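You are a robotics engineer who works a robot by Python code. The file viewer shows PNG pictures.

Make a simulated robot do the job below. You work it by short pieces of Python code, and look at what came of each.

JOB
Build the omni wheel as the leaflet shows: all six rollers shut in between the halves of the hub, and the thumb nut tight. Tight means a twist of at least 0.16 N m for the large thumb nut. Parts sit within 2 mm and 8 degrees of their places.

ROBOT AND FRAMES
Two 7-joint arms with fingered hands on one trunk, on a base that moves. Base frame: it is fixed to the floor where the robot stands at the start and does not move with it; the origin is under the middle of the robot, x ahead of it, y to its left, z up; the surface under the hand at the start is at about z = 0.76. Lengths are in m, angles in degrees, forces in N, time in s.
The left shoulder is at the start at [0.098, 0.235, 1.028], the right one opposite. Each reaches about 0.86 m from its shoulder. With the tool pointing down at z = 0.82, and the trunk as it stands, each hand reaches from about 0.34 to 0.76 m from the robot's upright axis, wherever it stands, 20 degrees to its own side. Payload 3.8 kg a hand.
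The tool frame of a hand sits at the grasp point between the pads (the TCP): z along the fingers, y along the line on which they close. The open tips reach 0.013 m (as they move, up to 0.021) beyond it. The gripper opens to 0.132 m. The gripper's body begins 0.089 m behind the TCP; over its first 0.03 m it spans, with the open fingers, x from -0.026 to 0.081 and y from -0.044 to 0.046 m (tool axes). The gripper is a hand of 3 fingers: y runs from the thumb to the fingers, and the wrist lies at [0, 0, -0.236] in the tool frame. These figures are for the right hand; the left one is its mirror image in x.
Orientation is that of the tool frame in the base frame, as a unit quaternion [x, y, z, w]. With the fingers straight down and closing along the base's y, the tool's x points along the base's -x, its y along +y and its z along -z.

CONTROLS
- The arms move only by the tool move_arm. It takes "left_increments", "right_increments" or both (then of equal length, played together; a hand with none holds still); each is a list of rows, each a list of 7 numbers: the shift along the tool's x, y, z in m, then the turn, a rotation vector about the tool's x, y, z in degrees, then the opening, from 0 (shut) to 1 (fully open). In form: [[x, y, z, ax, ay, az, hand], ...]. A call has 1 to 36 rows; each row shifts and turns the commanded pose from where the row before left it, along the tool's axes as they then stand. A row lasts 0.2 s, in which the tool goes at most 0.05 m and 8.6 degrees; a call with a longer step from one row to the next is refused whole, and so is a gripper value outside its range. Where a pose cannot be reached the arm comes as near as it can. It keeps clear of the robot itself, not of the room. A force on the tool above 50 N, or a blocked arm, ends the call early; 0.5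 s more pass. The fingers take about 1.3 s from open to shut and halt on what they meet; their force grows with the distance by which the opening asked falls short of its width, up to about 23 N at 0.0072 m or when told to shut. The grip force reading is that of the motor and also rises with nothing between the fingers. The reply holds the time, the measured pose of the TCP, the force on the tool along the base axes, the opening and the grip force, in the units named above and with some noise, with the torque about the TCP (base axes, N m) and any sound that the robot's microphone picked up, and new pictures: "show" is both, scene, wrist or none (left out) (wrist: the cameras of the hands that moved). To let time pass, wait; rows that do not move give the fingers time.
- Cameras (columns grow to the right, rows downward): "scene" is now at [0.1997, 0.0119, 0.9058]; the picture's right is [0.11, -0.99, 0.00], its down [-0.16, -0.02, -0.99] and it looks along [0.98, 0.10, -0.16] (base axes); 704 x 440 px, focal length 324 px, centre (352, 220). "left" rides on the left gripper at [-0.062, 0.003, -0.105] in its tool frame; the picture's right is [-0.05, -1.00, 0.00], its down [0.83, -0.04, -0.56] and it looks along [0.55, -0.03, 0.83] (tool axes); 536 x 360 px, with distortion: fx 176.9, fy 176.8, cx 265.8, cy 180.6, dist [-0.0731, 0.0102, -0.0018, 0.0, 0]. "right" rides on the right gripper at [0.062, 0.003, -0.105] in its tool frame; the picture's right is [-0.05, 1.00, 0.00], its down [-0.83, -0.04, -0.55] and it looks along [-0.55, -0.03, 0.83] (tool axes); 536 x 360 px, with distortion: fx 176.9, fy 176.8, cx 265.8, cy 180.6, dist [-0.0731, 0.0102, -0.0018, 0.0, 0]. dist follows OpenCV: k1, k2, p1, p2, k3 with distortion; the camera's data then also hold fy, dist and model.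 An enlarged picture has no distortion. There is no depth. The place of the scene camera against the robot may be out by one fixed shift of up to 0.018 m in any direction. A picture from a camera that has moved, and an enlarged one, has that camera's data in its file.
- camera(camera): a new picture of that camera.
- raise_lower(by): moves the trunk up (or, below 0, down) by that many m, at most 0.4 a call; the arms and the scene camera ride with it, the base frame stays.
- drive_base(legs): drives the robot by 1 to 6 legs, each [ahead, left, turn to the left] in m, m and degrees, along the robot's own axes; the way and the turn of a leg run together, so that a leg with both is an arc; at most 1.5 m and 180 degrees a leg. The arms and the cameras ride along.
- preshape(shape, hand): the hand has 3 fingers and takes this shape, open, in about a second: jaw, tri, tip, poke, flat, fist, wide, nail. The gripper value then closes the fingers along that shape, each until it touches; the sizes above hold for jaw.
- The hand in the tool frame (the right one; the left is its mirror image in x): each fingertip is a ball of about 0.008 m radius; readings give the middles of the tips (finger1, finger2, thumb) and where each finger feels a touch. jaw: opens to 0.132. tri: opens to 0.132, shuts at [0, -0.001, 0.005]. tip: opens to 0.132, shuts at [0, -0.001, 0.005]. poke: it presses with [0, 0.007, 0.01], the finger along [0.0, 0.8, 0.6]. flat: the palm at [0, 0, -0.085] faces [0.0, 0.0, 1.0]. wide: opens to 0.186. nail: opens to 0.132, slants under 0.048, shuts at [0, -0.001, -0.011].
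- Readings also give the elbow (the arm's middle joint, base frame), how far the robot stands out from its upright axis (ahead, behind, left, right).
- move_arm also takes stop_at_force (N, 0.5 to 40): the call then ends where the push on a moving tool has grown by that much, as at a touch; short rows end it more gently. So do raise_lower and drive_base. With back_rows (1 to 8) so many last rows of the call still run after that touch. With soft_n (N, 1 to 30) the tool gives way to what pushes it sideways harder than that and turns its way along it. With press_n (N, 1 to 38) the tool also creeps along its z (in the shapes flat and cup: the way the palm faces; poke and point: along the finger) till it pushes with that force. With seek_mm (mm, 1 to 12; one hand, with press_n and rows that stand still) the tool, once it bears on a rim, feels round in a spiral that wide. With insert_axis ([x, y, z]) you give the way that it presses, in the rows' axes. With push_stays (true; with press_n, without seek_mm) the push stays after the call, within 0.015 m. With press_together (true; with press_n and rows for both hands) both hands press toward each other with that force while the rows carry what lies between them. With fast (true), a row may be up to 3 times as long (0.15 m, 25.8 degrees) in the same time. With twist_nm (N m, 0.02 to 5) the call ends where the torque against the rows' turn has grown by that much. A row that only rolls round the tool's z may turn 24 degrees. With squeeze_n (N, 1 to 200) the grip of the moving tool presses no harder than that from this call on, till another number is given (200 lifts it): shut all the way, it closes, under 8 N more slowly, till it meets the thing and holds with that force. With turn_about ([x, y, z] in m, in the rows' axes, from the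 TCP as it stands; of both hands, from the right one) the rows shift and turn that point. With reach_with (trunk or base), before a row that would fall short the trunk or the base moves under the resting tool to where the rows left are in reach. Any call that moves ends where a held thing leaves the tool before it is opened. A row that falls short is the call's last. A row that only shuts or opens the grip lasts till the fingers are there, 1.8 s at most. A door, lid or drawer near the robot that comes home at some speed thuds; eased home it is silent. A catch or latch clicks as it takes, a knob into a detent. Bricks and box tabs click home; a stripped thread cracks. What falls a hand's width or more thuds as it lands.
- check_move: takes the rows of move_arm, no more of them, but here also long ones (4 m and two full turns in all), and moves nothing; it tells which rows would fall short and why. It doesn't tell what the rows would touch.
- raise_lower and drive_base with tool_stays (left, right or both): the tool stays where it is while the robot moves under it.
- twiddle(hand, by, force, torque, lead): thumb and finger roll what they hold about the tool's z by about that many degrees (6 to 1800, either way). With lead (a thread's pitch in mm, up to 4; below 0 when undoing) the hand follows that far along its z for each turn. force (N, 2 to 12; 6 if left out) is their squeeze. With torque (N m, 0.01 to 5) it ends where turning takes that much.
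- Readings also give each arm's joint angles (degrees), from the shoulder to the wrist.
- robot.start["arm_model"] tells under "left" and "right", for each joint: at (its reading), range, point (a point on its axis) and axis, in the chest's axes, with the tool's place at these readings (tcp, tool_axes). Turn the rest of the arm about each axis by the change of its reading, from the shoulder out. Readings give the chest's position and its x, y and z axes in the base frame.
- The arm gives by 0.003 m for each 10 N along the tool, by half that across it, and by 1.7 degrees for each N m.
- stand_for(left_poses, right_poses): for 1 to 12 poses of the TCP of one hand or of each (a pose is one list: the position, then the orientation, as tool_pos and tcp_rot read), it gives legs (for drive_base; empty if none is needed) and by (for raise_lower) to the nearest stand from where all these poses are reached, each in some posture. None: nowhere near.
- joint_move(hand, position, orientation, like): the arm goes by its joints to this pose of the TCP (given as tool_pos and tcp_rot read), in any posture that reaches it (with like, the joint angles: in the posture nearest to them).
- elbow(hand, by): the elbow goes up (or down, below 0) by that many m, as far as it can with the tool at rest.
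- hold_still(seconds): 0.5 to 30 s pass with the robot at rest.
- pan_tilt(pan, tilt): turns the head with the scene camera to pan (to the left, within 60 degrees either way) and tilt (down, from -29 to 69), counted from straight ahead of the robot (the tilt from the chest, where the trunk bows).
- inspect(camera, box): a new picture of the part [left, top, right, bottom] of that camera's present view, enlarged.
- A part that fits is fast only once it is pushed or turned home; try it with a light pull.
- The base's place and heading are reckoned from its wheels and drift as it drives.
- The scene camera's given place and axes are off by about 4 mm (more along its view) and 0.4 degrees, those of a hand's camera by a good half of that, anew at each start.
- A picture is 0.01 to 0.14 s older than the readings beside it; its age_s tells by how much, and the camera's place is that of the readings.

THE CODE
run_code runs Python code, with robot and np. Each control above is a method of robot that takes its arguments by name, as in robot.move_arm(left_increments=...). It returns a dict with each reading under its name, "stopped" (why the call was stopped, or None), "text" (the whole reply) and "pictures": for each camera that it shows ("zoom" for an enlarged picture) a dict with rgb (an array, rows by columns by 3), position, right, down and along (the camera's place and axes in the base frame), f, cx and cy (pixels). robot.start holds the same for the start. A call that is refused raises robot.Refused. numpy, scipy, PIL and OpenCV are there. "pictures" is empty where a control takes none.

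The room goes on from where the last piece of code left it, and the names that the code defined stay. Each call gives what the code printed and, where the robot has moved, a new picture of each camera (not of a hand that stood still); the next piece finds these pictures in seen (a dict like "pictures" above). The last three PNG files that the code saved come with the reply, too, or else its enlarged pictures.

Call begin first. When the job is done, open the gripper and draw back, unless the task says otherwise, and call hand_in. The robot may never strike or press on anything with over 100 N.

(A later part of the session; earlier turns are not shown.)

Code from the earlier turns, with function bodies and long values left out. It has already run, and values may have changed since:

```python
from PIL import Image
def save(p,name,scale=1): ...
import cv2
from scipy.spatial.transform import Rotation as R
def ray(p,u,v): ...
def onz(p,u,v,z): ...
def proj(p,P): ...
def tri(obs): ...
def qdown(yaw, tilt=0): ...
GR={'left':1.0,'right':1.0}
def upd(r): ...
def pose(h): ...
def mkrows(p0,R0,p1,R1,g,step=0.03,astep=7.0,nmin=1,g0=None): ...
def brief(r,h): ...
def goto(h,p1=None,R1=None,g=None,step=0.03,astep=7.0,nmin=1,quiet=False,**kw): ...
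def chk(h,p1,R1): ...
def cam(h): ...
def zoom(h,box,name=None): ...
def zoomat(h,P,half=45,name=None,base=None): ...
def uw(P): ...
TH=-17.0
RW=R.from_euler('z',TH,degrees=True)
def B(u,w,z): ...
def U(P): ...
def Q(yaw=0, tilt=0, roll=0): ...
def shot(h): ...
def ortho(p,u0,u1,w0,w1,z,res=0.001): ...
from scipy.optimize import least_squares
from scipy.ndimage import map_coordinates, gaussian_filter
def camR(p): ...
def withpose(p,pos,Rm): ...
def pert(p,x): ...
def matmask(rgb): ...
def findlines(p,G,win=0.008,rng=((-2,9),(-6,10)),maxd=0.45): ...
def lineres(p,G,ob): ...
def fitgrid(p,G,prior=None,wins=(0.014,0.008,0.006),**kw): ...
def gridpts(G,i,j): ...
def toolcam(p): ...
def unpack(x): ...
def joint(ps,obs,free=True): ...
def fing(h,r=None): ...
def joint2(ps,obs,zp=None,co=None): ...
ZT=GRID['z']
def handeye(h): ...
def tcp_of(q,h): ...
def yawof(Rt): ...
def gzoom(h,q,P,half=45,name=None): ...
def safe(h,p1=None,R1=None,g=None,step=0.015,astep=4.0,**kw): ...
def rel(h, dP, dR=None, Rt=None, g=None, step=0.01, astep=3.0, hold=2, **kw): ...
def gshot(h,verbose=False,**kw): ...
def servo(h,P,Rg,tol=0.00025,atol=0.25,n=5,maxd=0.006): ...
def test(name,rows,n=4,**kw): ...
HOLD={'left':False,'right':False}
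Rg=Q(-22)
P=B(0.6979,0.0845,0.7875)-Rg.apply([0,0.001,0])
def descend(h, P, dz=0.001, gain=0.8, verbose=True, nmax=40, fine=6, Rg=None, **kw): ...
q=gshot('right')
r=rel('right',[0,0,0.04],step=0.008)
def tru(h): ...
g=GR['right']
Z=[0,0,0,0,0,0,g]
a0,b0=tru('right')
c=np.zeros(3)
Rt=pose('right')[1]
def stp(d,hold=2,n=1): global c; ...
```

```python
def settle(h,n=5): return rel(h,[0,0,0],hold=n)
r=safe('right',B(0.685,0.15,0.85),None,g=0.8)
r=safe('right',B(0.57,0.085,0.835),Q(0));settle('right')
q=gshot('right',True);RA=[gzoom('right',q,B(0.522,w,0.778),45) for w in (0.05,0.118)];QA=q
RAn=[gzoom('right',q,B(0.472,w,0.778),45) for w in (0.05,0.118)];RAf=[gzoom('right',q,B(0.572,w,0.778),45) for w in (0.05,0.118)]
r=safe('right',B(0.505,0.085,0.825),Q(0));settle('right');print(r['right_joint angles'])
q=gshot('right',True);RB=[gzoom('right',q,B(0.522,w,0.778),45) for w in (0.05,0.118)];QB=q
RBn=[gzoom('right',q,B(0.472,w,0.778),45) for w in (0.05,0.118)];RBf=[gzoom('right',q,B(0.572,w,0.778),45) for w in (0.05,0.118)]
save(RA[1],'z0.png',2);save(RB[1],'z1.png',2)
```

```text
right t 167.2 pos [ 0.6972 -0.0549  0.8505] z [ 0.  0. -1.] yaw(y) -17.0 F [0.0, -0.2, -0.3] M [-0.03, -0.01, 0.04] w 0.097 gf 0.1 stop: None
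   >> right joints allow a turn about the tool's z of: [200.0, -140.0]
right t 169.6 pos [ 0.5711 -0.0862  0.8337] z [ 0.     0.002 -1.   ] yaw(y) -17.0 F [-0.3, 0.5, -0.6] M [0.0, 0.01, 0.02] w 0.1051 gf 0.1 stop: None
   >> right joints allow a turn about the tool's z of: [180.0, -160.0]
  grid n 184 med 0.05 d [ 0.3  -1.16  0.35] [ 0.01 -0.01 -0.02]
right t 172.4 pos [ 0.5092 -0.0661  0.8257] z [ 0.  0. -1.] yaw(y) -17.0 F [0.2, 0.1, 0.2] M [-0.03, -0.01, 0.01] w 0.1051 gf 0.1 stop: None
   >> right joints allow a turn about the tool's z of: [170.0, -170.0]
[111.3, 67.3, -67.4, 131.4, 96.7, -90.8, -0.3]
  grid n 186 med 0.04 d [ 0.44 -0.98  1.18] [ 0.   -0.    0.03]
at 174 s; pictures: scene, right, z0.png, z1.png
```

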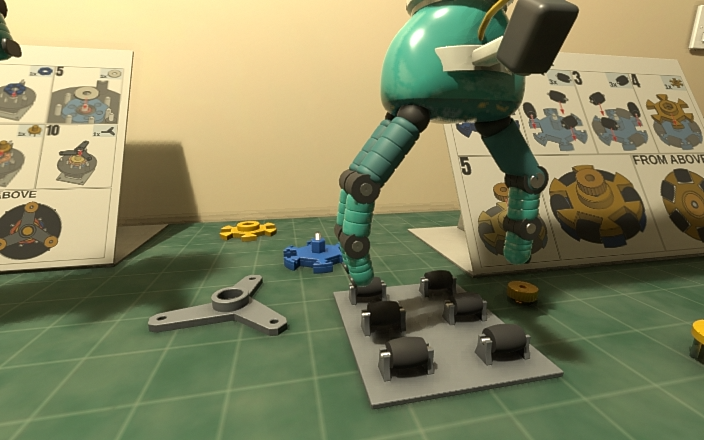

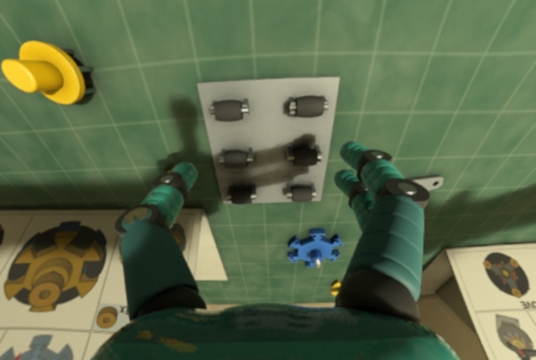

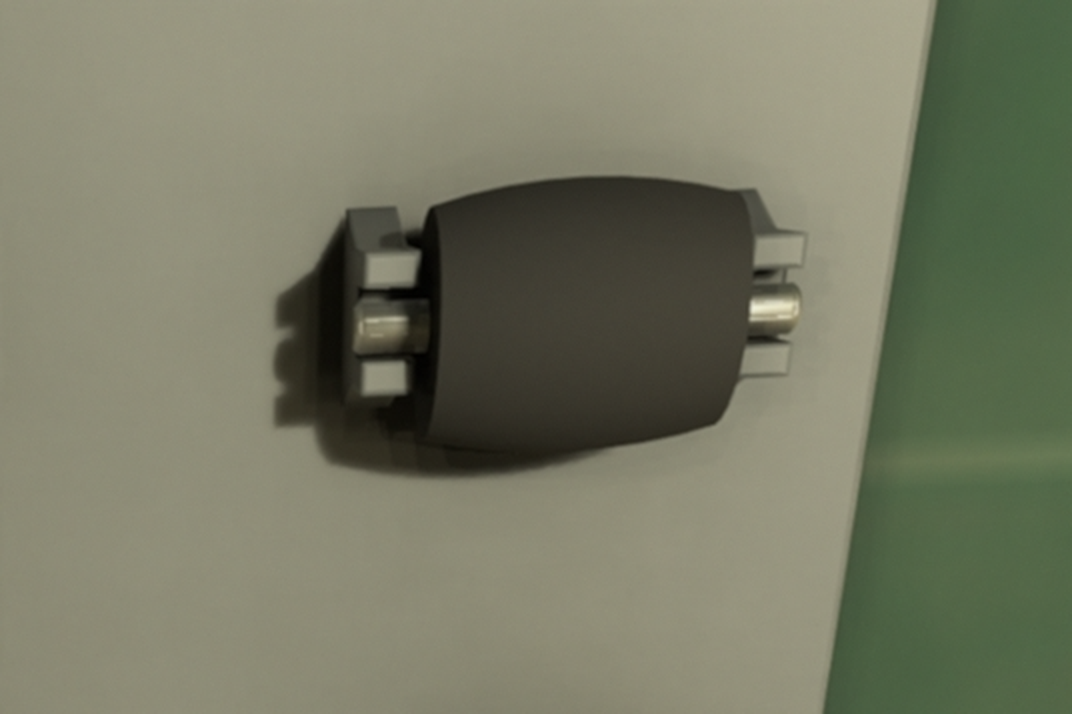

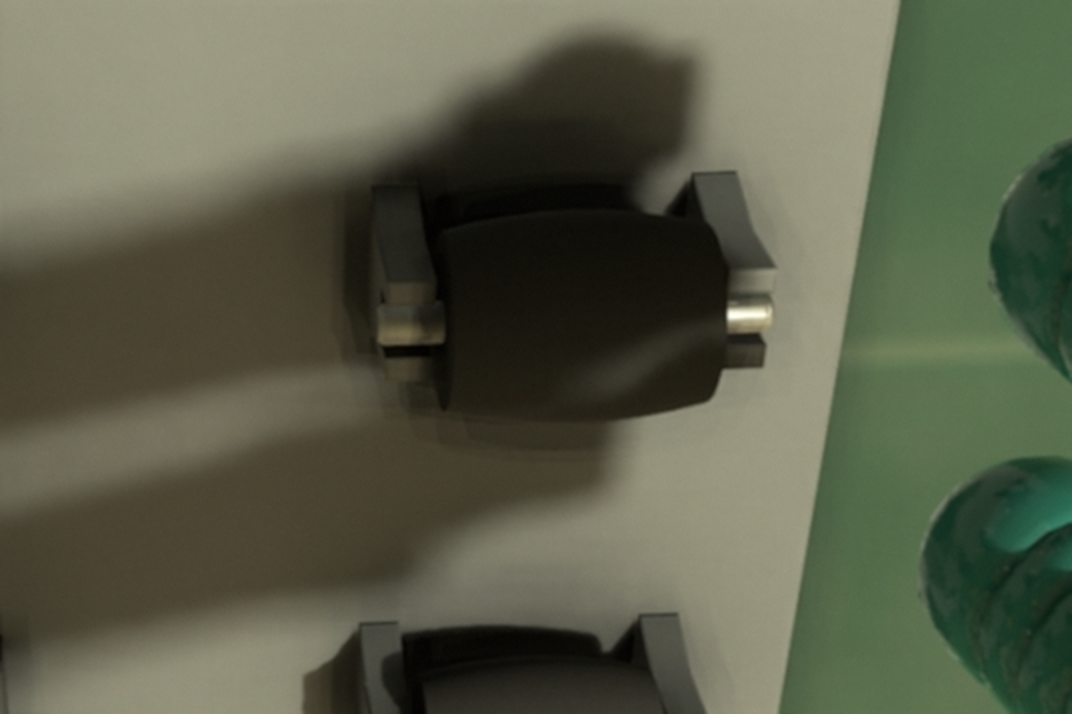

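```python
A_,e1=tri([(RA[1],358/2,327/2),(RB[1],380/2,326/2)]);B_,e2=tri([(RA[1],799/2,307/2),(RB[1],771/2,313/2)])
print(U(A_)*1000,U(B_)*1000,e1,e2,np.linalg.norm(A_-B_)*1000)
RM=dict(Lb=0.021,Lt=0.030,Rm=0.0088,Re=0.0073,rp=0.00175)
def circ(c,ax,r,n=48):
    ax=ax/np.linalg.norm(ax);a=np.cross(ax,[0.1,0.2,1.0]);a/=np.linalg.norm(a);b=np.cross(ax,a);t=np.linspace(0,2*np.pi,n)
    return c+r*(np.outer(np.cos(t),a)+np.outer(np.sin(t),b))
def rollercurves(c,ax):
    m=RM;return [circ(c+ax*s,ax,r) for s,r in [(-m['Lt']/2,m['rp']),(-m['Lb']/2,m['rp']),(-m['Lb']/2,m['Re']),(0,m['Rm']),(m['Lb']/2,m['Re']),(m['Lb']/2,m['rp']),(m['Lt']/2,m['rp'])]]
def overlay(p,curves,name=None,scale=2,cols=None,gamma=1.0):
    im=np.asarray(p['rgb']).astype(np.float32)/255
    im=(np.clip(im,0,1)**gamma*255).astype(np.uint8)
    im=cv2.resize(im,None,fx=scale,fy=scale,interpolation=cv2.INTER_CUBIC)
    for i,cv in enumerate(curves):
        uv=proj(p,cv)*scale-0.5
        cv2.polylines(im,[np.round(uv*16).astype(np.int32)],False,(255,40,40) if cols is None else cols[i],1,cv2.LINE_AA,4)
    if name: Image.fromarray(im).save(name)
    return im
c_=(A_+B_)/2;ax=(B_-A_)/np.linalg.norm(B_-A_)
overlay(RA[1],rollercurves(c_,ax),'z0.png',gamma=0.7);overlay(RB[1],rollercurves(c_,ax),'z1.png',gamma=0.7)
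X,e=tri([(RA[1],366/2,252/2),(RB[1],386/2,282/2)]);print('post top',U(X)*1000,e)
X,e=tri([(RA[1],348/2,210/2),(RB[1],372/2,186/2)]);print('post foot',U(X)*1000,e)
```

```text
[518.5028 105.511  777.3089] [518.9011 138.2001 777.3746] [array([-0.4,  0. ]), array([ 0.4, -0. ])] [array([-0.2,  0. ]), array([0.2, 0. ])] 32.69151312733529
post top [513.6452 105.7793 779.0083] [array([-0.7,  0. ]), array([ 0.6, -0. ])]
post foot [511.4708 105.9876 764.1121] [array([-0.2,  0. ]), array([ 0.2, -0. ])]
at 174 s; pictures: z0.png, z1.png
```

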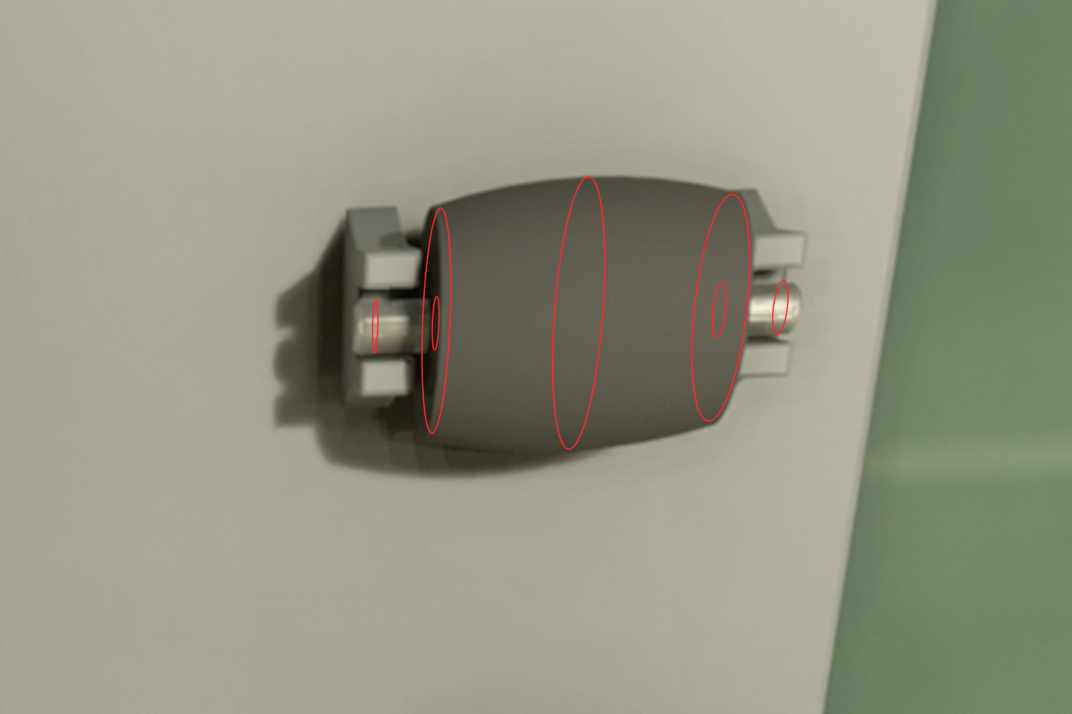

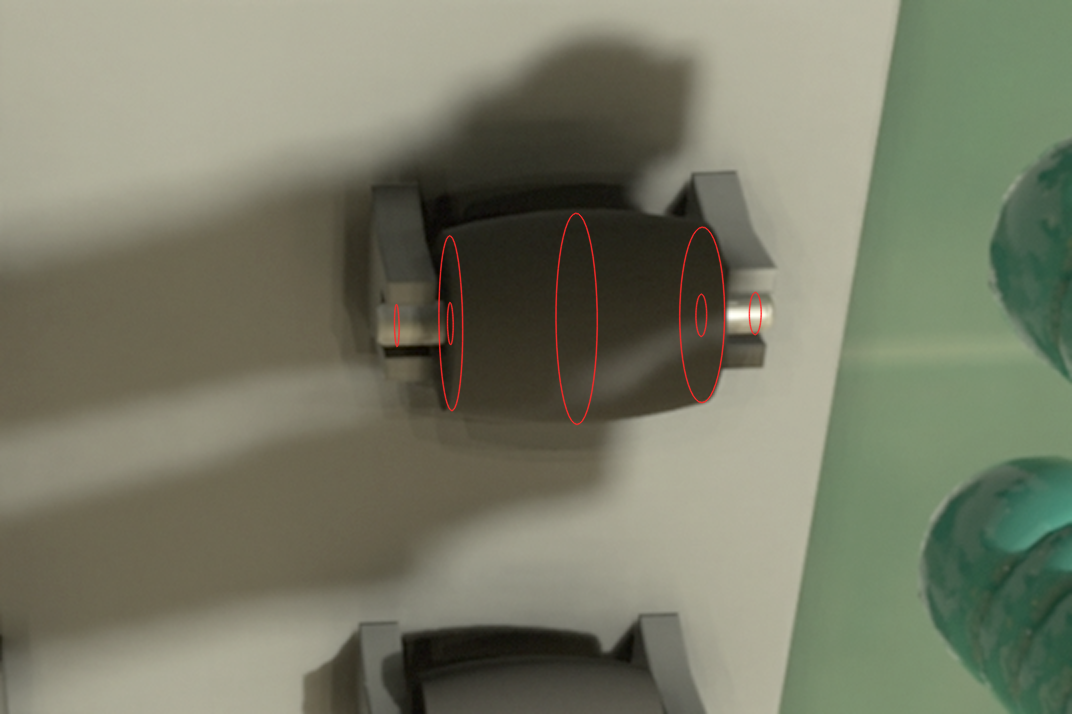

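```python
RM=dict(Lb=0.022,Lt=0.0326,Rm=0.0088,Re=0.0074,rp=0.00175)
ZR=0.7768
def ortho_marks(p,cu,cw,z,half=0.022,res=0.0001,gamma=0.7):
    im=ortho(p,cu-half*0.6,cu+half*0.6,cw-half,cw+half,z,res)
    im=((im/255.)**gamma*255).astype(np.uint8)
    H,W=im.shape[:2]
    for s in (-RM['Lt']/2,RM['Lt']/2):
        x=int(round((half-s)/res));cv2.line(im,(x,H//2-40),(x,H//2+40),(255,0,0),1)
    cv2.line(im,(0,H//2),(W,H//2),(255,0,0),1)
    return im[:260,:440]
ROL={}
rows=[]
for nm,u,ims in (('f',0.5687,RAf),('m',0.5187,RA),('n',0.4687,RAn)):
    rows.append(np.hstack([ortho_marks(ims[1],u,0.1218,ZR),ortho_marks(ims[0],u,0.0548,ZR)]))
Image.fromarray(np.vstack(rows)).save('z0.png')
rows=[]
for nm,u,ims in (('f',0.5687,RBf),('m',0.5187,RB),('n',0.4687,RBn)):
    rows.append(np.hstack([ortho_marks(ims[1],u,0.1218,ZR),ortho_marks(ims[0],u,0.0548,ZR)]))
Image.fromarray(np.vstack(rows)).save('z1.png')
```

```text
at 174 s; pictures: z0.png, z1.png
```

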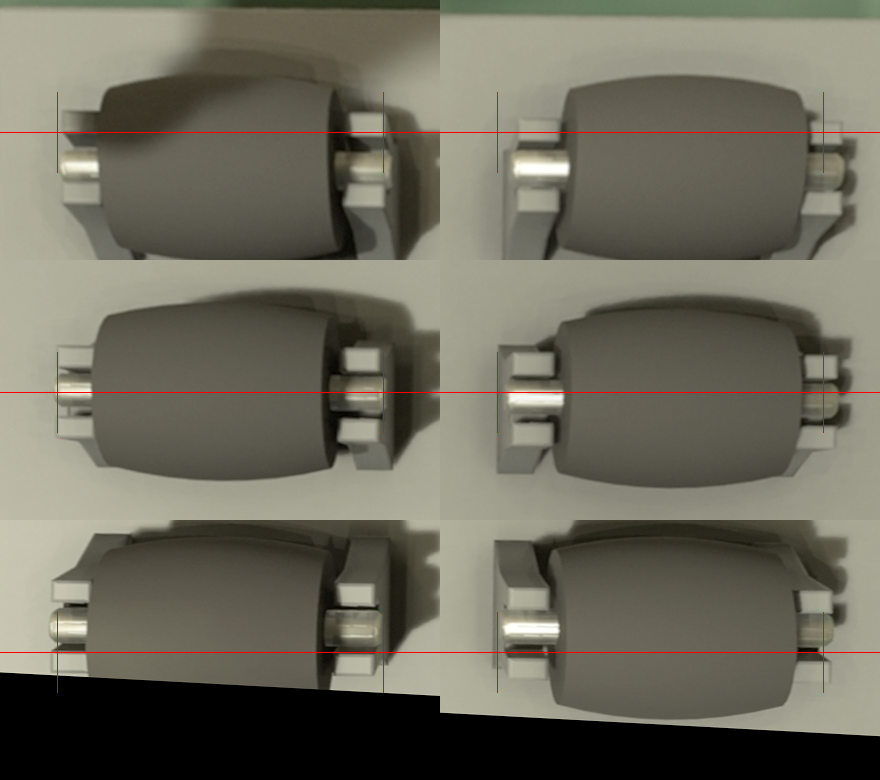

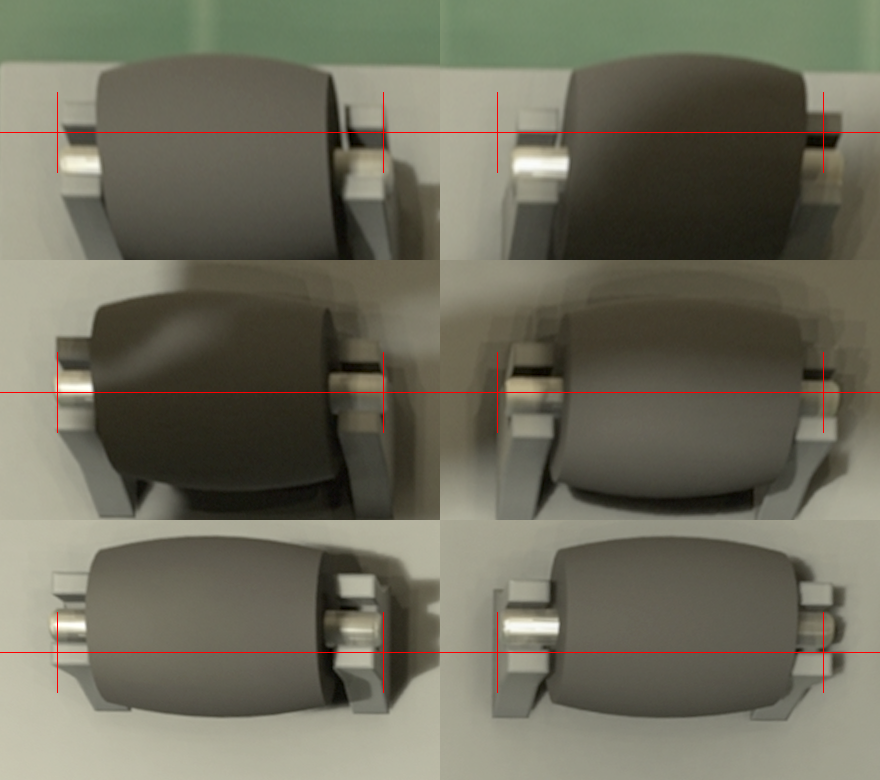

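```python
ZR=0.7771
ROL={'fl':(0.5654,0.1213),'fr':(0.5651,0.0530),'ml':(0.5187,0.1219),'mr':(0.5180,0.0536),'nl':(0.4711,0.1223),'nr':(0.4709,0.0540)}
HM=dict(Ro=0.0431,hw=0.01155,ri=0.0262,zt=0.7712,rg=0.0355,gw=0.0022,gl=0.0053)
def hubsamples(M,n=7):
    # points and outward normals of the outline in hub axes
    pts=[];nr=[]
    xo=np.sqrt(M['Ro']**2-M['hw']**2);a0=np.arcsin(M['hw']/M['Ro'])
    for k in range(6):
        a=np.radians(60*k);Rk=np.array([[np.cos(a),-np.sin(a)],[np.sin(a),np.cos(a)]])
        P=[];N=[]
        for t in np.linspace(-0.8,0.8,n): P.append([M['ri'],t*M['hw']]);N.append([1,0])
        for s in (-1,1):
            for x in (0.0280,0.0295,0.031,0.0322,0.039,0.0402): P.append([x,s*M['hw']]);N.append([0,-s])
        for t in np.linspace(0.1,0.9,n):
            b=a0+t*(np.pi/3-2*a0);P.append([M['Ro']*np.cos(b),M['Ro']*np.sin(b)]);N.append([np.cos(b),np.sin(b)])
        pts+=list(np.array(P)@Rk.T);nr+=list(np.array(N,float)@Rk.T)
    return np.array(pts),np.array(nr)
def hub2base(H,xy,z):
    a=np.radians(H[2]);Rk=np.array([[np.cos(a),-np.sin(a)],[np.sin(a),np.cos(a)]])
    xy=np.atleast_2d(xy)@Rk.T+H[:2]
    return RW.apply(np.c_[xy,np.broadcast_to(z,len(xy))])
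def hubcurves(H,M=None,z=None):
    M=M or HM;z=M['zt'] if z is None else z
    xo=np.sqrt(M['Ro']**2-M['hw']**2);a0=np.arcsin(M['hw']/M['Ro']);P=[]
    for k in range(6):
        a=np.radians(60*k);Rk=np.array([[np.cos(a),-np.sin(a)],[np.sin(a),np.cos(a)]])
        h,rg,gw,gl=M['hw'],M['rg'],M['gw'],M['gl']
        L=[[xo,-h],[rg+gw,-h],[rg+gw,-h-gl],[rg-gw,-h-gl],[rg-gw,-h],[M['ri'],-h],[M['ri'],h],[rg-gw,h],[rg-gw,h+gl],[rg+gw,h+gl],[rg+gw,h],[xo,h]]
        L+=[[M['Ro']*np.cos(b),M['Ro']*np.sin(b)] for b in np.linspace(a0,np.pi/3-a0,6)]
        P+=list(np.array(L)@Rk.T)
    P.append(P[0]);return [hub2base(H,np.array(P),z)]
def blueness(p):
    im=gaussian_filter(np.asarray(p['rgb']).astype(float),(0.6,0.6,0));return im
def hubobs(p,H,M,win):
    im=blueness(p);P,N=hubsamples(M);Hh,W=im.shape[:2]
    Pb=hub2base(H,P,M['zt']);Nb=hub2base(H,P+N,M['zt'])-Pb
    face=((p['position']-Pb)*Nb).sum(1)>0
    t=np.linspace(-win,win,25);out=[]
    for i in range(len(P)):
        z=ZT+0.0003 if face[i] else M['zt']-0.0002
        uv=proj(p,hub2base(H,P[i]+np.outer(t,N[i]),z))
        if uv.min()<2 or uv[:,0].max()>W-2 or uv[:,1].max()>Hh-2: continue
        c=np.stack([map_coordinates(im[...,k],[uv[:,1]-.5,uv[:,0]-.5],order=1) for k in range(3)],1)
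        b=(c[:,2]-c[:,0])/(c[:,2]+c[:,0]+8); bg=(c[:,2]-c[:,1])/(c[:,2]+c[:,1]+8)
        if b[:4].min()<0.15 or bg[:4].min()<0.0 or b[-4:].max()>0.05 or bg[-4:].max()>-0.05: continue
        s=c[:,2]-0.5*(c[:,0]+c[:,1]);mid=(s[:4].mean()+s[-4:].mean())/2
        cr=np.nonzero((s[:-1]>mid)&(s[1:]<=mid))[0]
        if len(cr)!=1: continue
        j=cr[0];f=(s[j]-mid)/(s[j]-s[j+1]);out.append((i,z,*(uv[j]*(1-f)+uv[j+1]*f),face[i]))
    return np.array(out)
def hubres(p,H,M,ob):
    P,N=hubsamples(M);idx=ob[:,0].astype(int)
    z=np.where(ob[:,4]>0,ZT+0.0003,M['zt']-0.0002)
    o=p['position'];d=np.array([ray(p,u,v)[1] for u,v in ob[:,2:4]])
    X=o+d*((z-o[2])/d[:,2])[:,None]
    Pb=hub2base(H,P[idx],z);Nb=hub2base(H,P[idx]+N[idx],z)-Pb
    return ((X-Pb)*Nb).sum(1)*1000
def fithub(ps,H,shape=False,wins=(0.003,0.0015,0.001)):
    H=np.array(H,float);M=dict(HM)
    for win in wins:
        obs=[hubobs(p,H,M,win) for p in ps];use=[(p,o) for p,o in zip(ps,obs) if len(o)]
        def un(x):
            M2=dict(M)
            if shape: M2.update(Ro=x[3],hw=x[4],ri=x[5])
            return x[:3],M2
        f=lambda x:np.concatenate([hubres(p,*un(x),o) for p,o in use])
        x0=np.r_[H,[M['Ro'],M['hw'],M['ri']]] if shape else H
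        so=least_squares(f,x0,loss='cauchy',f_scale=0.15,x_scale=[1e-3,1e-3,1,1e-3,1e-3,1e-3][:len(x0)])
        H,M=un(so.x)
    print('  hub',np.round(H[:2]*1000,2),round(H[2],2),'n',len(so.fun),'med',np.round(np.median(np.abs(so.fun)),3),{k:round(M[k]*1000,2) for k in('Ro','hw','ri')} if shape else '')
    return H,M
r=safe('right',B(0.52,0.10,0.85),Q(0))
r=safe('right',B(0.72,0.15,0.83),Q(0),g=0.8);settle('right')
q=gshot('right',True);H1=gzoom('right',q,B(0.685,0.15,0.77),95)
r=safe('right',B(0.68,0.13,0.83),Q(-90),g=0.8);settle('right')
q=gshot('right',True);H2=gzoom('right',q,B(0.685,0.15,0.77),95)
HUB=[0.6851,0.1504,30]
for ps in ([H1],[H2],[H1,H2]): Hh,M=fithub(ps,HUB,True)
HUB=Hh
overlay(H1,hubcurves(HUB,M),'z0.png');overlay(H2,hubcurves(HUB,M),'z1.png');
```

```text
right t 174.7 pos [ 0.5251 -0.0573  0.8513] z [-0.004  0.001 -1.   ] yaw(y) -17.0 F [-0.8, -0.4, -0.4] M [0.01, -0.05, 0.01] w 0.1051 gf 0.0 stop: None
   >> right joints allow a turn about the tool's z of: [170.0, -170.0]
right t 177.9 pos [ 0.7335 -0.0654  0.829 ] z [-0.001 -0.004 -1.   ] yaw(y) -16.9 F [-0.3, -0.8, 0.1] M [0.0, 0.0, -0.03] w 0.1051 gf 0.0 stop: None
   >> right joints allow a turn about the tool's z of: [200.0, -130.0]
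  grid n 136 med 0.05 d [ 0.34 -0.3   0.06] [-0.02  0.05 -0.05]
right t 184.3 pos [ 0.6887 -0.0746  0.8302] z [ 0.003  0.002 -1.   ] yaw(y) -107.0 F [0.6, 0.2, 0.3] M [-0.03, -0.04, 0.0] w 0.1051 gf 0.1 stop: None
   >> right joints allow a turn about the tool's z of: [110.0, -230.0]
  grid n 132 med 0.04 d [-0.82 -0.6  -1.19] [ 0.04 -0.06 -0.01]
  hub [685.16 150.99] 29.98 n 124 med 0.061 {'Ro': np.float64(43.48), 'hw': np.float64(11.73), 'ri': np.float64(26.33)}
  hub [685.18 151.05] 30.04 n 109 med 0.036 {'Ro': np.float64(43.47), 'hw': np.float64(11.94), 'ri': np.float64(26.32)}
  hub [685.16 150.99] 30.0 n 240 med 0.063 {'Ro': np.float64(43.48), 'hw': np.float64(11.8), 'ri': np.float64(26.31)}
at 186 s; pictures: scene, right, z0.png, z1.png
```

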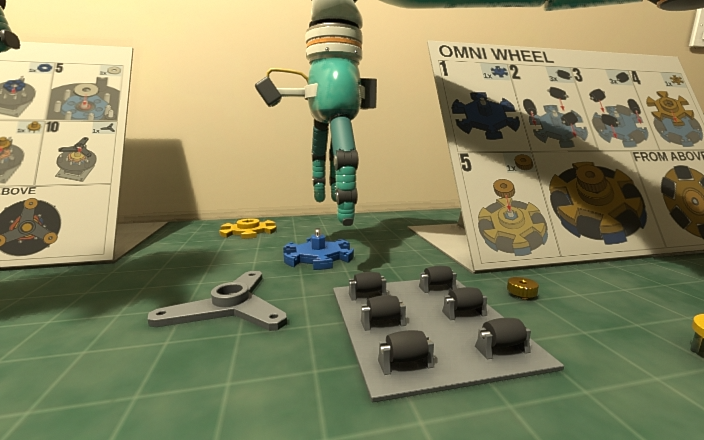

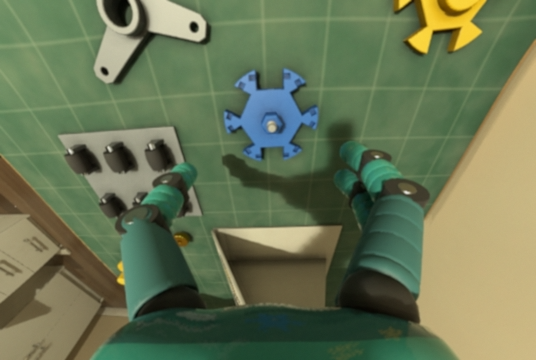

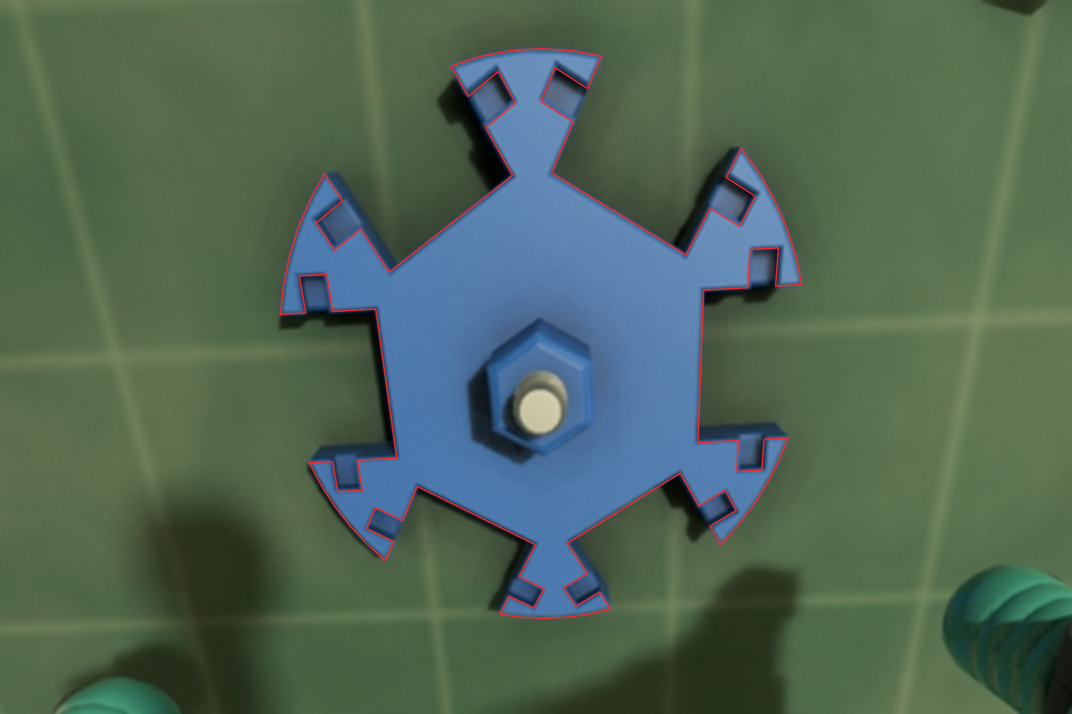

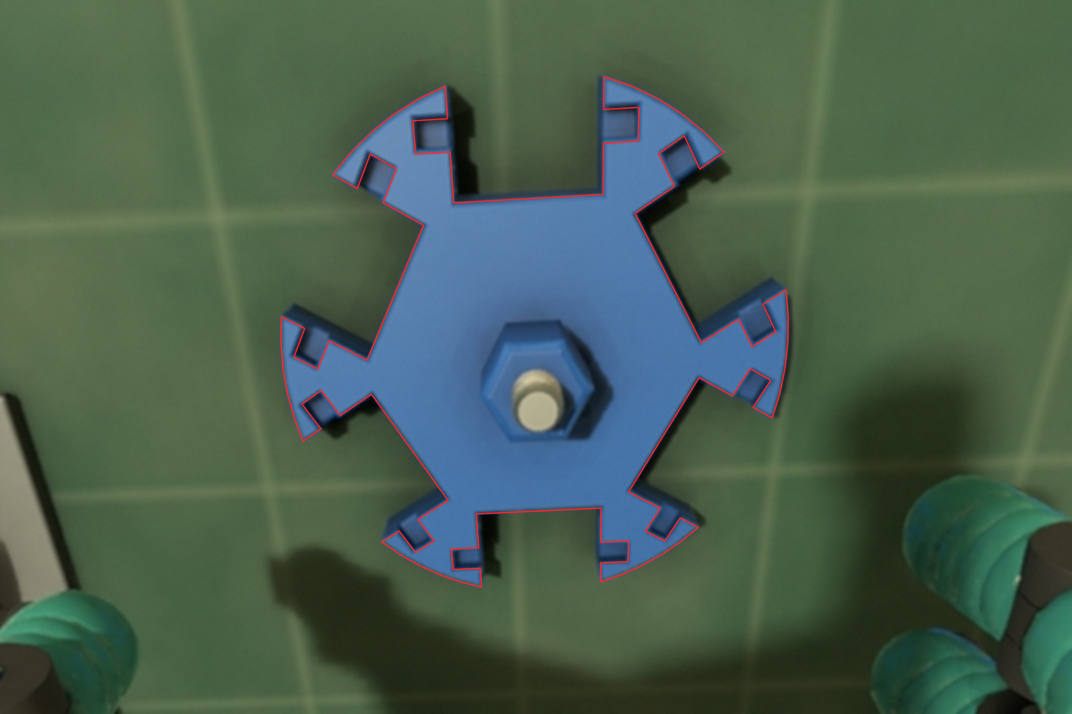

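```python
HM.update(Ro=0.04348,hw=0.0118,ri=0.0263,rg=0.0357)
PHI=17.0
def Qp(alpha,phi=PHI):
    # fingers outside the wheel, thumb inside and higher
    psi=(alpha-90+200)%360-200
    return Q(psi,0,-phi)
def pocket(H,alpha_k,z):
    a=np.radians(alpha_k);return B(H[0]+HM['rg']*np.cos(a),H[1]+HM['rg']*np.sin(a),z)
print(U(Qp(90).apply([0,1,0])),U(Qp(90).apply([0,0,1])))
for k,(u,w) in ROL.items():
    print(k);chk('right',B(u,w,0.785),Q(-90.6))
for al in (30,90,150,210,270,330):
    print(al);chk('right',pocket(HUB,al,0.773)-Qp(al).apply([0,0,0.008]),Qp(al))
```

```text
[ 0.      0.9563 -0.2924] [ 0.     -0.2924 -0.9563]
fl
every row is in reach
right fingertips at the last pose, as now bent (base frame): [[0.637, -0.056, 0.78], [0.63, -0.079, 0.779], [0.517, -0.03, 0.78]]
fr
every row is in reach
right fingertips at the last pose, as now bent (base frame): [[0.617, -0.121, 0.78], [0.609, -0.144, 0.779], [0.497, -0.095, 0.78]]
ml
every row is in reach
right fingertips at the last pose, as now bent (base frame): [[0.593, -0.042, 0.78], [0.585, -0.065, 0.779], [0.473, -0.016, 0.78]]
mr
every row is in reach
right fingertips at the last pose, as now bent (base frame): [[0.572, -0.107, 0.78], [0.565, -0.13, 0.779], [0.452, -0.081, 0.78]]
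nl
every row is in reach
right fingertips at the last pose, as now bent (base frame): [[0.547, -0.027, 0.78], [0.54, -0.05, 0.779], [0.428, -0.001, 0.78]]
nr
every row is in reach
right fingertips at the last pose, as now bent (base frame): [[0.527, -0.092, 0.78], [0.52, -0.115, 0.779], [0.407, -0.067, 0.78]]
30
every row is in reach
right fingertips at the last pose, as now bent (base frame): [[0.789, -0.024, 0.759], [0.794, -0.047, 0.758], [0.678, -0.061, 0.794]]
90
every row is in reach
right fingertips at the last pose, as now bent (base frame): [[0.716, 0.037, 0.759], [0.739, 0.03, 0.758], [0.693, -0.078, 0.794]]
150
every row is in reach
right fingertips at the last pose, as now bent (base frame): [[0.627, 0.005, 0.758], [0.645, 0.021, 0.757], [0.715, -0.073, 0.794]]
210
right hand would fall short: row 7, 8 (row 7: joint 3, 7 at its end (1 is at the shoulder); short by 0.005 m and 10.0 degrees; another posture of the arm reaches the last pose; with reach_with the robot looks for a place from which the rows are in reach)
right fingertips at the last pose, as now bent (base frame): [[0.611, -0.089, 0.758], [0.606, -0.065, 0.757], [0.722, -0.051, 0.794]]
270
every row is in reach
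right fingertips at the last pose, as now bent (base frame): [[0.683, -0.149, 0.758], [0.661, -0.142, 0.757], [0.706, -0.035, 0.794]]
330
every row is in reach
right fingertips at the last pose, as now bent (base frame): [[0.772, -0.117, 0.758], [0.755, -0.133, 0.757], [0.684, -0.04, 0.794]]
at 186 s; pictures: scene
```

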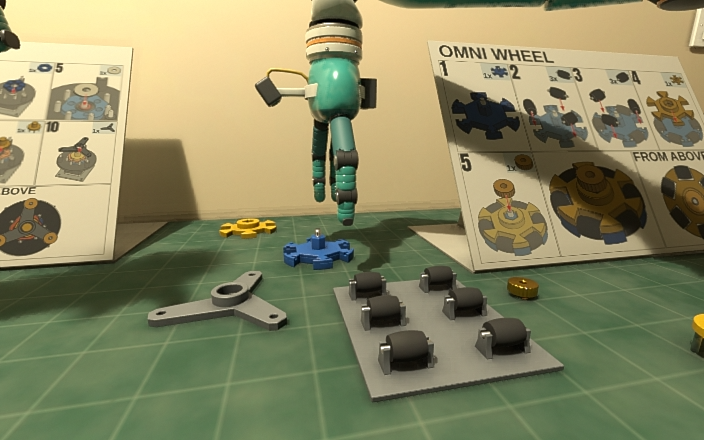

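```python
EU={'right':np.array([-90.,0,0]),'left':np.array([0.,0,0])}
def path(h,P=None,eu=None,g=None,step=0.015,astep=5.0,hold=3,true=False,quiet=True,**kw):
    p0,R0=pose(h)
    if true: p0,R0=tcp_of(gshot(h),h)
    P=p0 if P is None else np.array(P,float); e0=EU[h]; e1=e0 if eu is None else np.array(eu,float)
    if g is None:g=GR[h]
    n=max(1,int(np.ceil(np.linalg.norm(P-p0)/step)),int(np.ceil(np.linalg.norm(e1-e0)/astep)))
    rows=[];Rc=R0
    for i in range(1,n+1):
        Rn=Q(*(e0+(e1-e0)*i/n))
        rows.append([*map(float,Rc.inv().apply((P-p0)/n)),*map(float,np.degrees((Rc.inv()*Rn).as_rotvec())),float(g)]);Rc=Rn
    # check in coarser rows
    k=int(np.ceil(n/30));cr=[];Rc=R0;pc=p0
    for i in list(range(k,n,k))+[n]:
        Rn=Q(*(e0+(e1-e0)*i/n));pn=p0+(P-p0)*i/n
        cr.append([*map(float,Rc.inv().apply(pn-pc)),*map(float,np.degrees((Rc.inv()*Rn).as_rotvec())),float(g)]);Rc=Rn;pc=pn
    t=robot.check_move(**{h+'_increments':cr})['text']
    if not t.startswith('every row is in reach'): raise RuntimeError(t)
    GR[h]=g;EU[h]=e1
    rows+=[[0,0,0,0,0,0,float(g)]]*hold
    for i in range(0,len(rows),36):
        r=upd(robot.move_arm(**{h+'_increments':rows[i:i+36]},**kw))
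        if r['stopped'] or 'out of reach' in r['text']: brief(r,h);raise RuntimeError('stopped')
    if not quiet: brief(r,h)
    return r
LAT=R.from_euler('z',TH-14.5,degrees=True)
def latstep(e,ax=None,wax=2.0):
    # whole-millimetre lattice step that best cancels the error e (base axes, sideways part)
    el=LAT.inv().apply(e)*1000;best=None
    for i in range(-2,3):
        for j in range(-2,3):
            s=np.array([np.round(el[0])+i,np.round(el[1])+j,0]);res=LAT.apply([el[0]-s[0],el[1]-s[1],0])
            cst=res@res+(0 if ax is None else (wax-1)*(res@ax)**2)+(0.03 if s.any() else 0)
            if best is None or cst<best[0]: best=(cst,s)
    return LAT.apply(best[1])/1000
def descend(h,P,off=(0,0,0),ax=None,wax=2.0,verbose=True,nmax=30,fine=3,big=8,**kw):
    # bring the tool point `off` down on P, steering by the mat grid in lattice steps
    P=np.array(P,float)
    for i in range(nmax):
        q=gshot(h);p,Rt=tcp_of(q,h);e=P-(p+Rt.apply(off))
        s=latstep(e,ax,wax)
        if verbose: print('  d',np.round(U(e)*1000,2))
        if np.linalg.norm(e[:2])>0.005: raise RuntimeError('far off')
        n=int(round(-e[2]/0.001))
        if n<=0 and (not s.any() or i>nmax-3): return q
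        k=max(n,0) if n<=1 else (1 if n<=fine else min(n-fine,big))
        d=s+[0,0,-0.001*k];g=GR[h];m=max(1,(k+1)//2)
        rows=[[*map(float,Rt.inv().apply(d/m)),0,0,0,g]]*m+[[0,0,0,0,0,0,g]]*5
        r=upd(robot.move_arm(**{h+'_increments':rows},**kw))
        if r['stopped'] or 'out of reach' in r['text'] or (h+'_touch' in r['text'] and not HOLD[h]):
            brief(r,h);return gshot(h)
    return q
GOFF=np.array([0,-0.0004,0.008])
def pick_approach(k):
    u,w=ROL[k];C=B(u,w,ZR);Rg=Q(-90.6)
    path('right',np.r_[pose('right')[0][:2],0.845])
    path('right',np.r_[(C-Rg.apply(GOFF))[:2],0.845],[-90.6,0,0],g=0.2)
    path('right',C-Rg.apply(GOFF)+[0,0,0.022],true=True,hold=5)
    q=descend('right',C+[0,0,0.012],GOFF,ax=Rg.apply([1,0,0]),fine=1)
    return C,q
C,q=pick_approach('fl');fing('right')
z=gzoom('right',q,C,55);overlay(z,rollercurves(C,Q(-90.6).apply([1,0,0])),'z0.png',gamma=0.7)
zoomat('scene',C+[0,0,0.015],58,'z1.png');
```

```text
d [ -0.9   -0.01 -10.66]
  d [ 0.56 -0.37 -2.91]
  d [-0.4  -0.18 -0.92]
  d [-0.37 -0.2   0.07]
jaw 0.026 [[0.0116, 0.0209, 0.0044], [-0.0125, 0.0214, 0.0049], [0.0001, -0.0215, 0.0042]]
at 195 s; pictures: scene, right, z0.png, z1.png
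```

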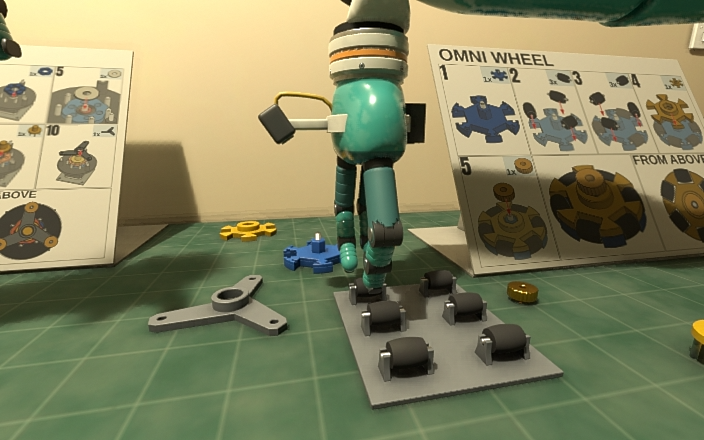

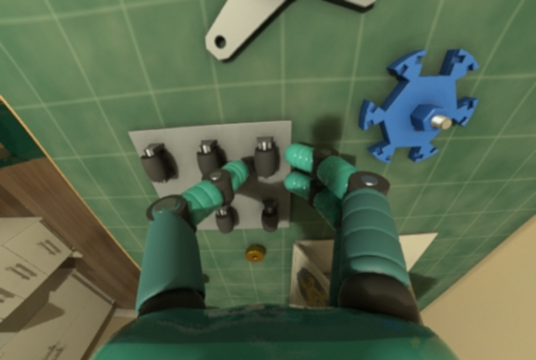

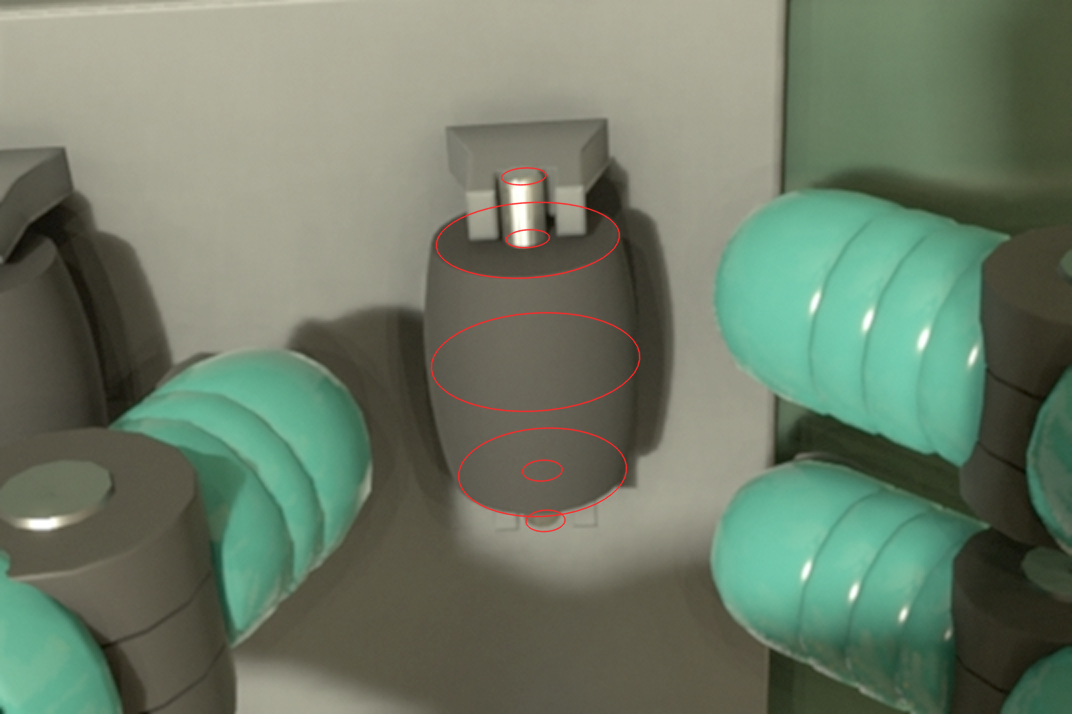

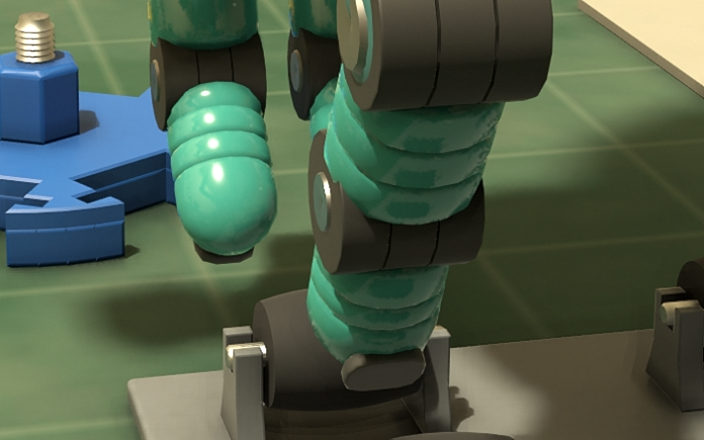

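```python
Rg=Q(-90.6)
q=descend('right',C,GOFF,ax=Rg.apply([1,0,0]),fine=3)
r=rel('right',[0,0,0],g=0.0,hold=5,squeeze_n=5);HOLD['right']=True;brief(r,'right');fing('right')
q=gshot('right');p_,R_=tcp_of(q,'right');RT=(R_.inv().apply(C-p_),R_.inv().apply(Rg.apply([1,0,0])));print(RT)
z=gzoom('right',q,C,45);overlay(z,rollercurves(C,Rg.apply([1,0,0])),'z0.png',gamma=0.7)
r=rel('right',[0,0,0.012],step=0.002,hold=4);brief(r,'right');fing('right')
q=gshot('right');p_,R_=tcp_of(q,'right');C2=p_+R_.apply(RT[0])
z=gzoom('right',q,C2,45);overlay(z,rollercurves(C2,R_.apply(RT[1])),'z1.png',gamma=0.7)
zoomat('scene',C2,58,'z2.png');
```

```text
d [ -0.38  -0.21 -11.92]
  d [-0.59 -0.06 -3.87]
  d [-0.59 -0.05 -2.87]
  d [ 0.41 -0.3  -1.87]
  d [ 0.44 -0.32 -0.85]
  d [-0.49 -0.14  0.16]
right t 204.3 pos [ 0.5765 -0.0495  0.7849] z [-0.004 -0.005 -1.   ] yaw(y) -108.0 F [-1.1, -0.4, 0.8] M [0.01, -0.01, 0.04] w 0.0123 gf 5.2 stop: None
   >> left_mean force: [0.03, -0.01, 0.08]
   >> right_mean force: [-0.47, 0.25, 0.14]
   >> right_touch: [[0.011, 0.0089, 0.0071], [-0.0108, 0.0078, 0.0067], [-0.0002, -0.0081, 0.005]]
   >> right joints allow a turn about the tool's z of: [80.0, -250.0]
jaw 0.0123 [[0.0125, 0.0141, 0.0053], [-0.0119, 0.0143, 0.0048], [0.0, -0.0154, 0.0044]]
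(array([-0.0001, -0.0007,  0.0079]), array([ 1.    , -0.0046, -0.0042]))
right t 206.4 pos [ 0.5764 -0.049   0.7963] z [-0.004 -0.005 -1.   ] yaw(y) -108.0 F [-0.4, 0.4, -0.2] M [0.0, 0.03, -0.05] w 0.012 gf 5.3 stop: None
   >> left_mean force: [0.0, 0.03, -0.03]
   >> right_mean force: [-0.09, -0.24, -0.03]
   >> right_touch: [[0.0088, 0.0072, 0.0067], [-0.0095, 0.0066, 0.007], [0.0001, -0.0085, 0.0057]]
   >> right joints allow a turn about the tool's z of: [80.0, -250.0]
jaw 0.012 [[0.0123, 0.0126, 0.0049], [-0.0119, 0.0126, 0.0047], [-0.0001, -0.0165, 0.0041]]
at 206 s; pictures: scene, right, z0.png, z1.png, z2.png
```

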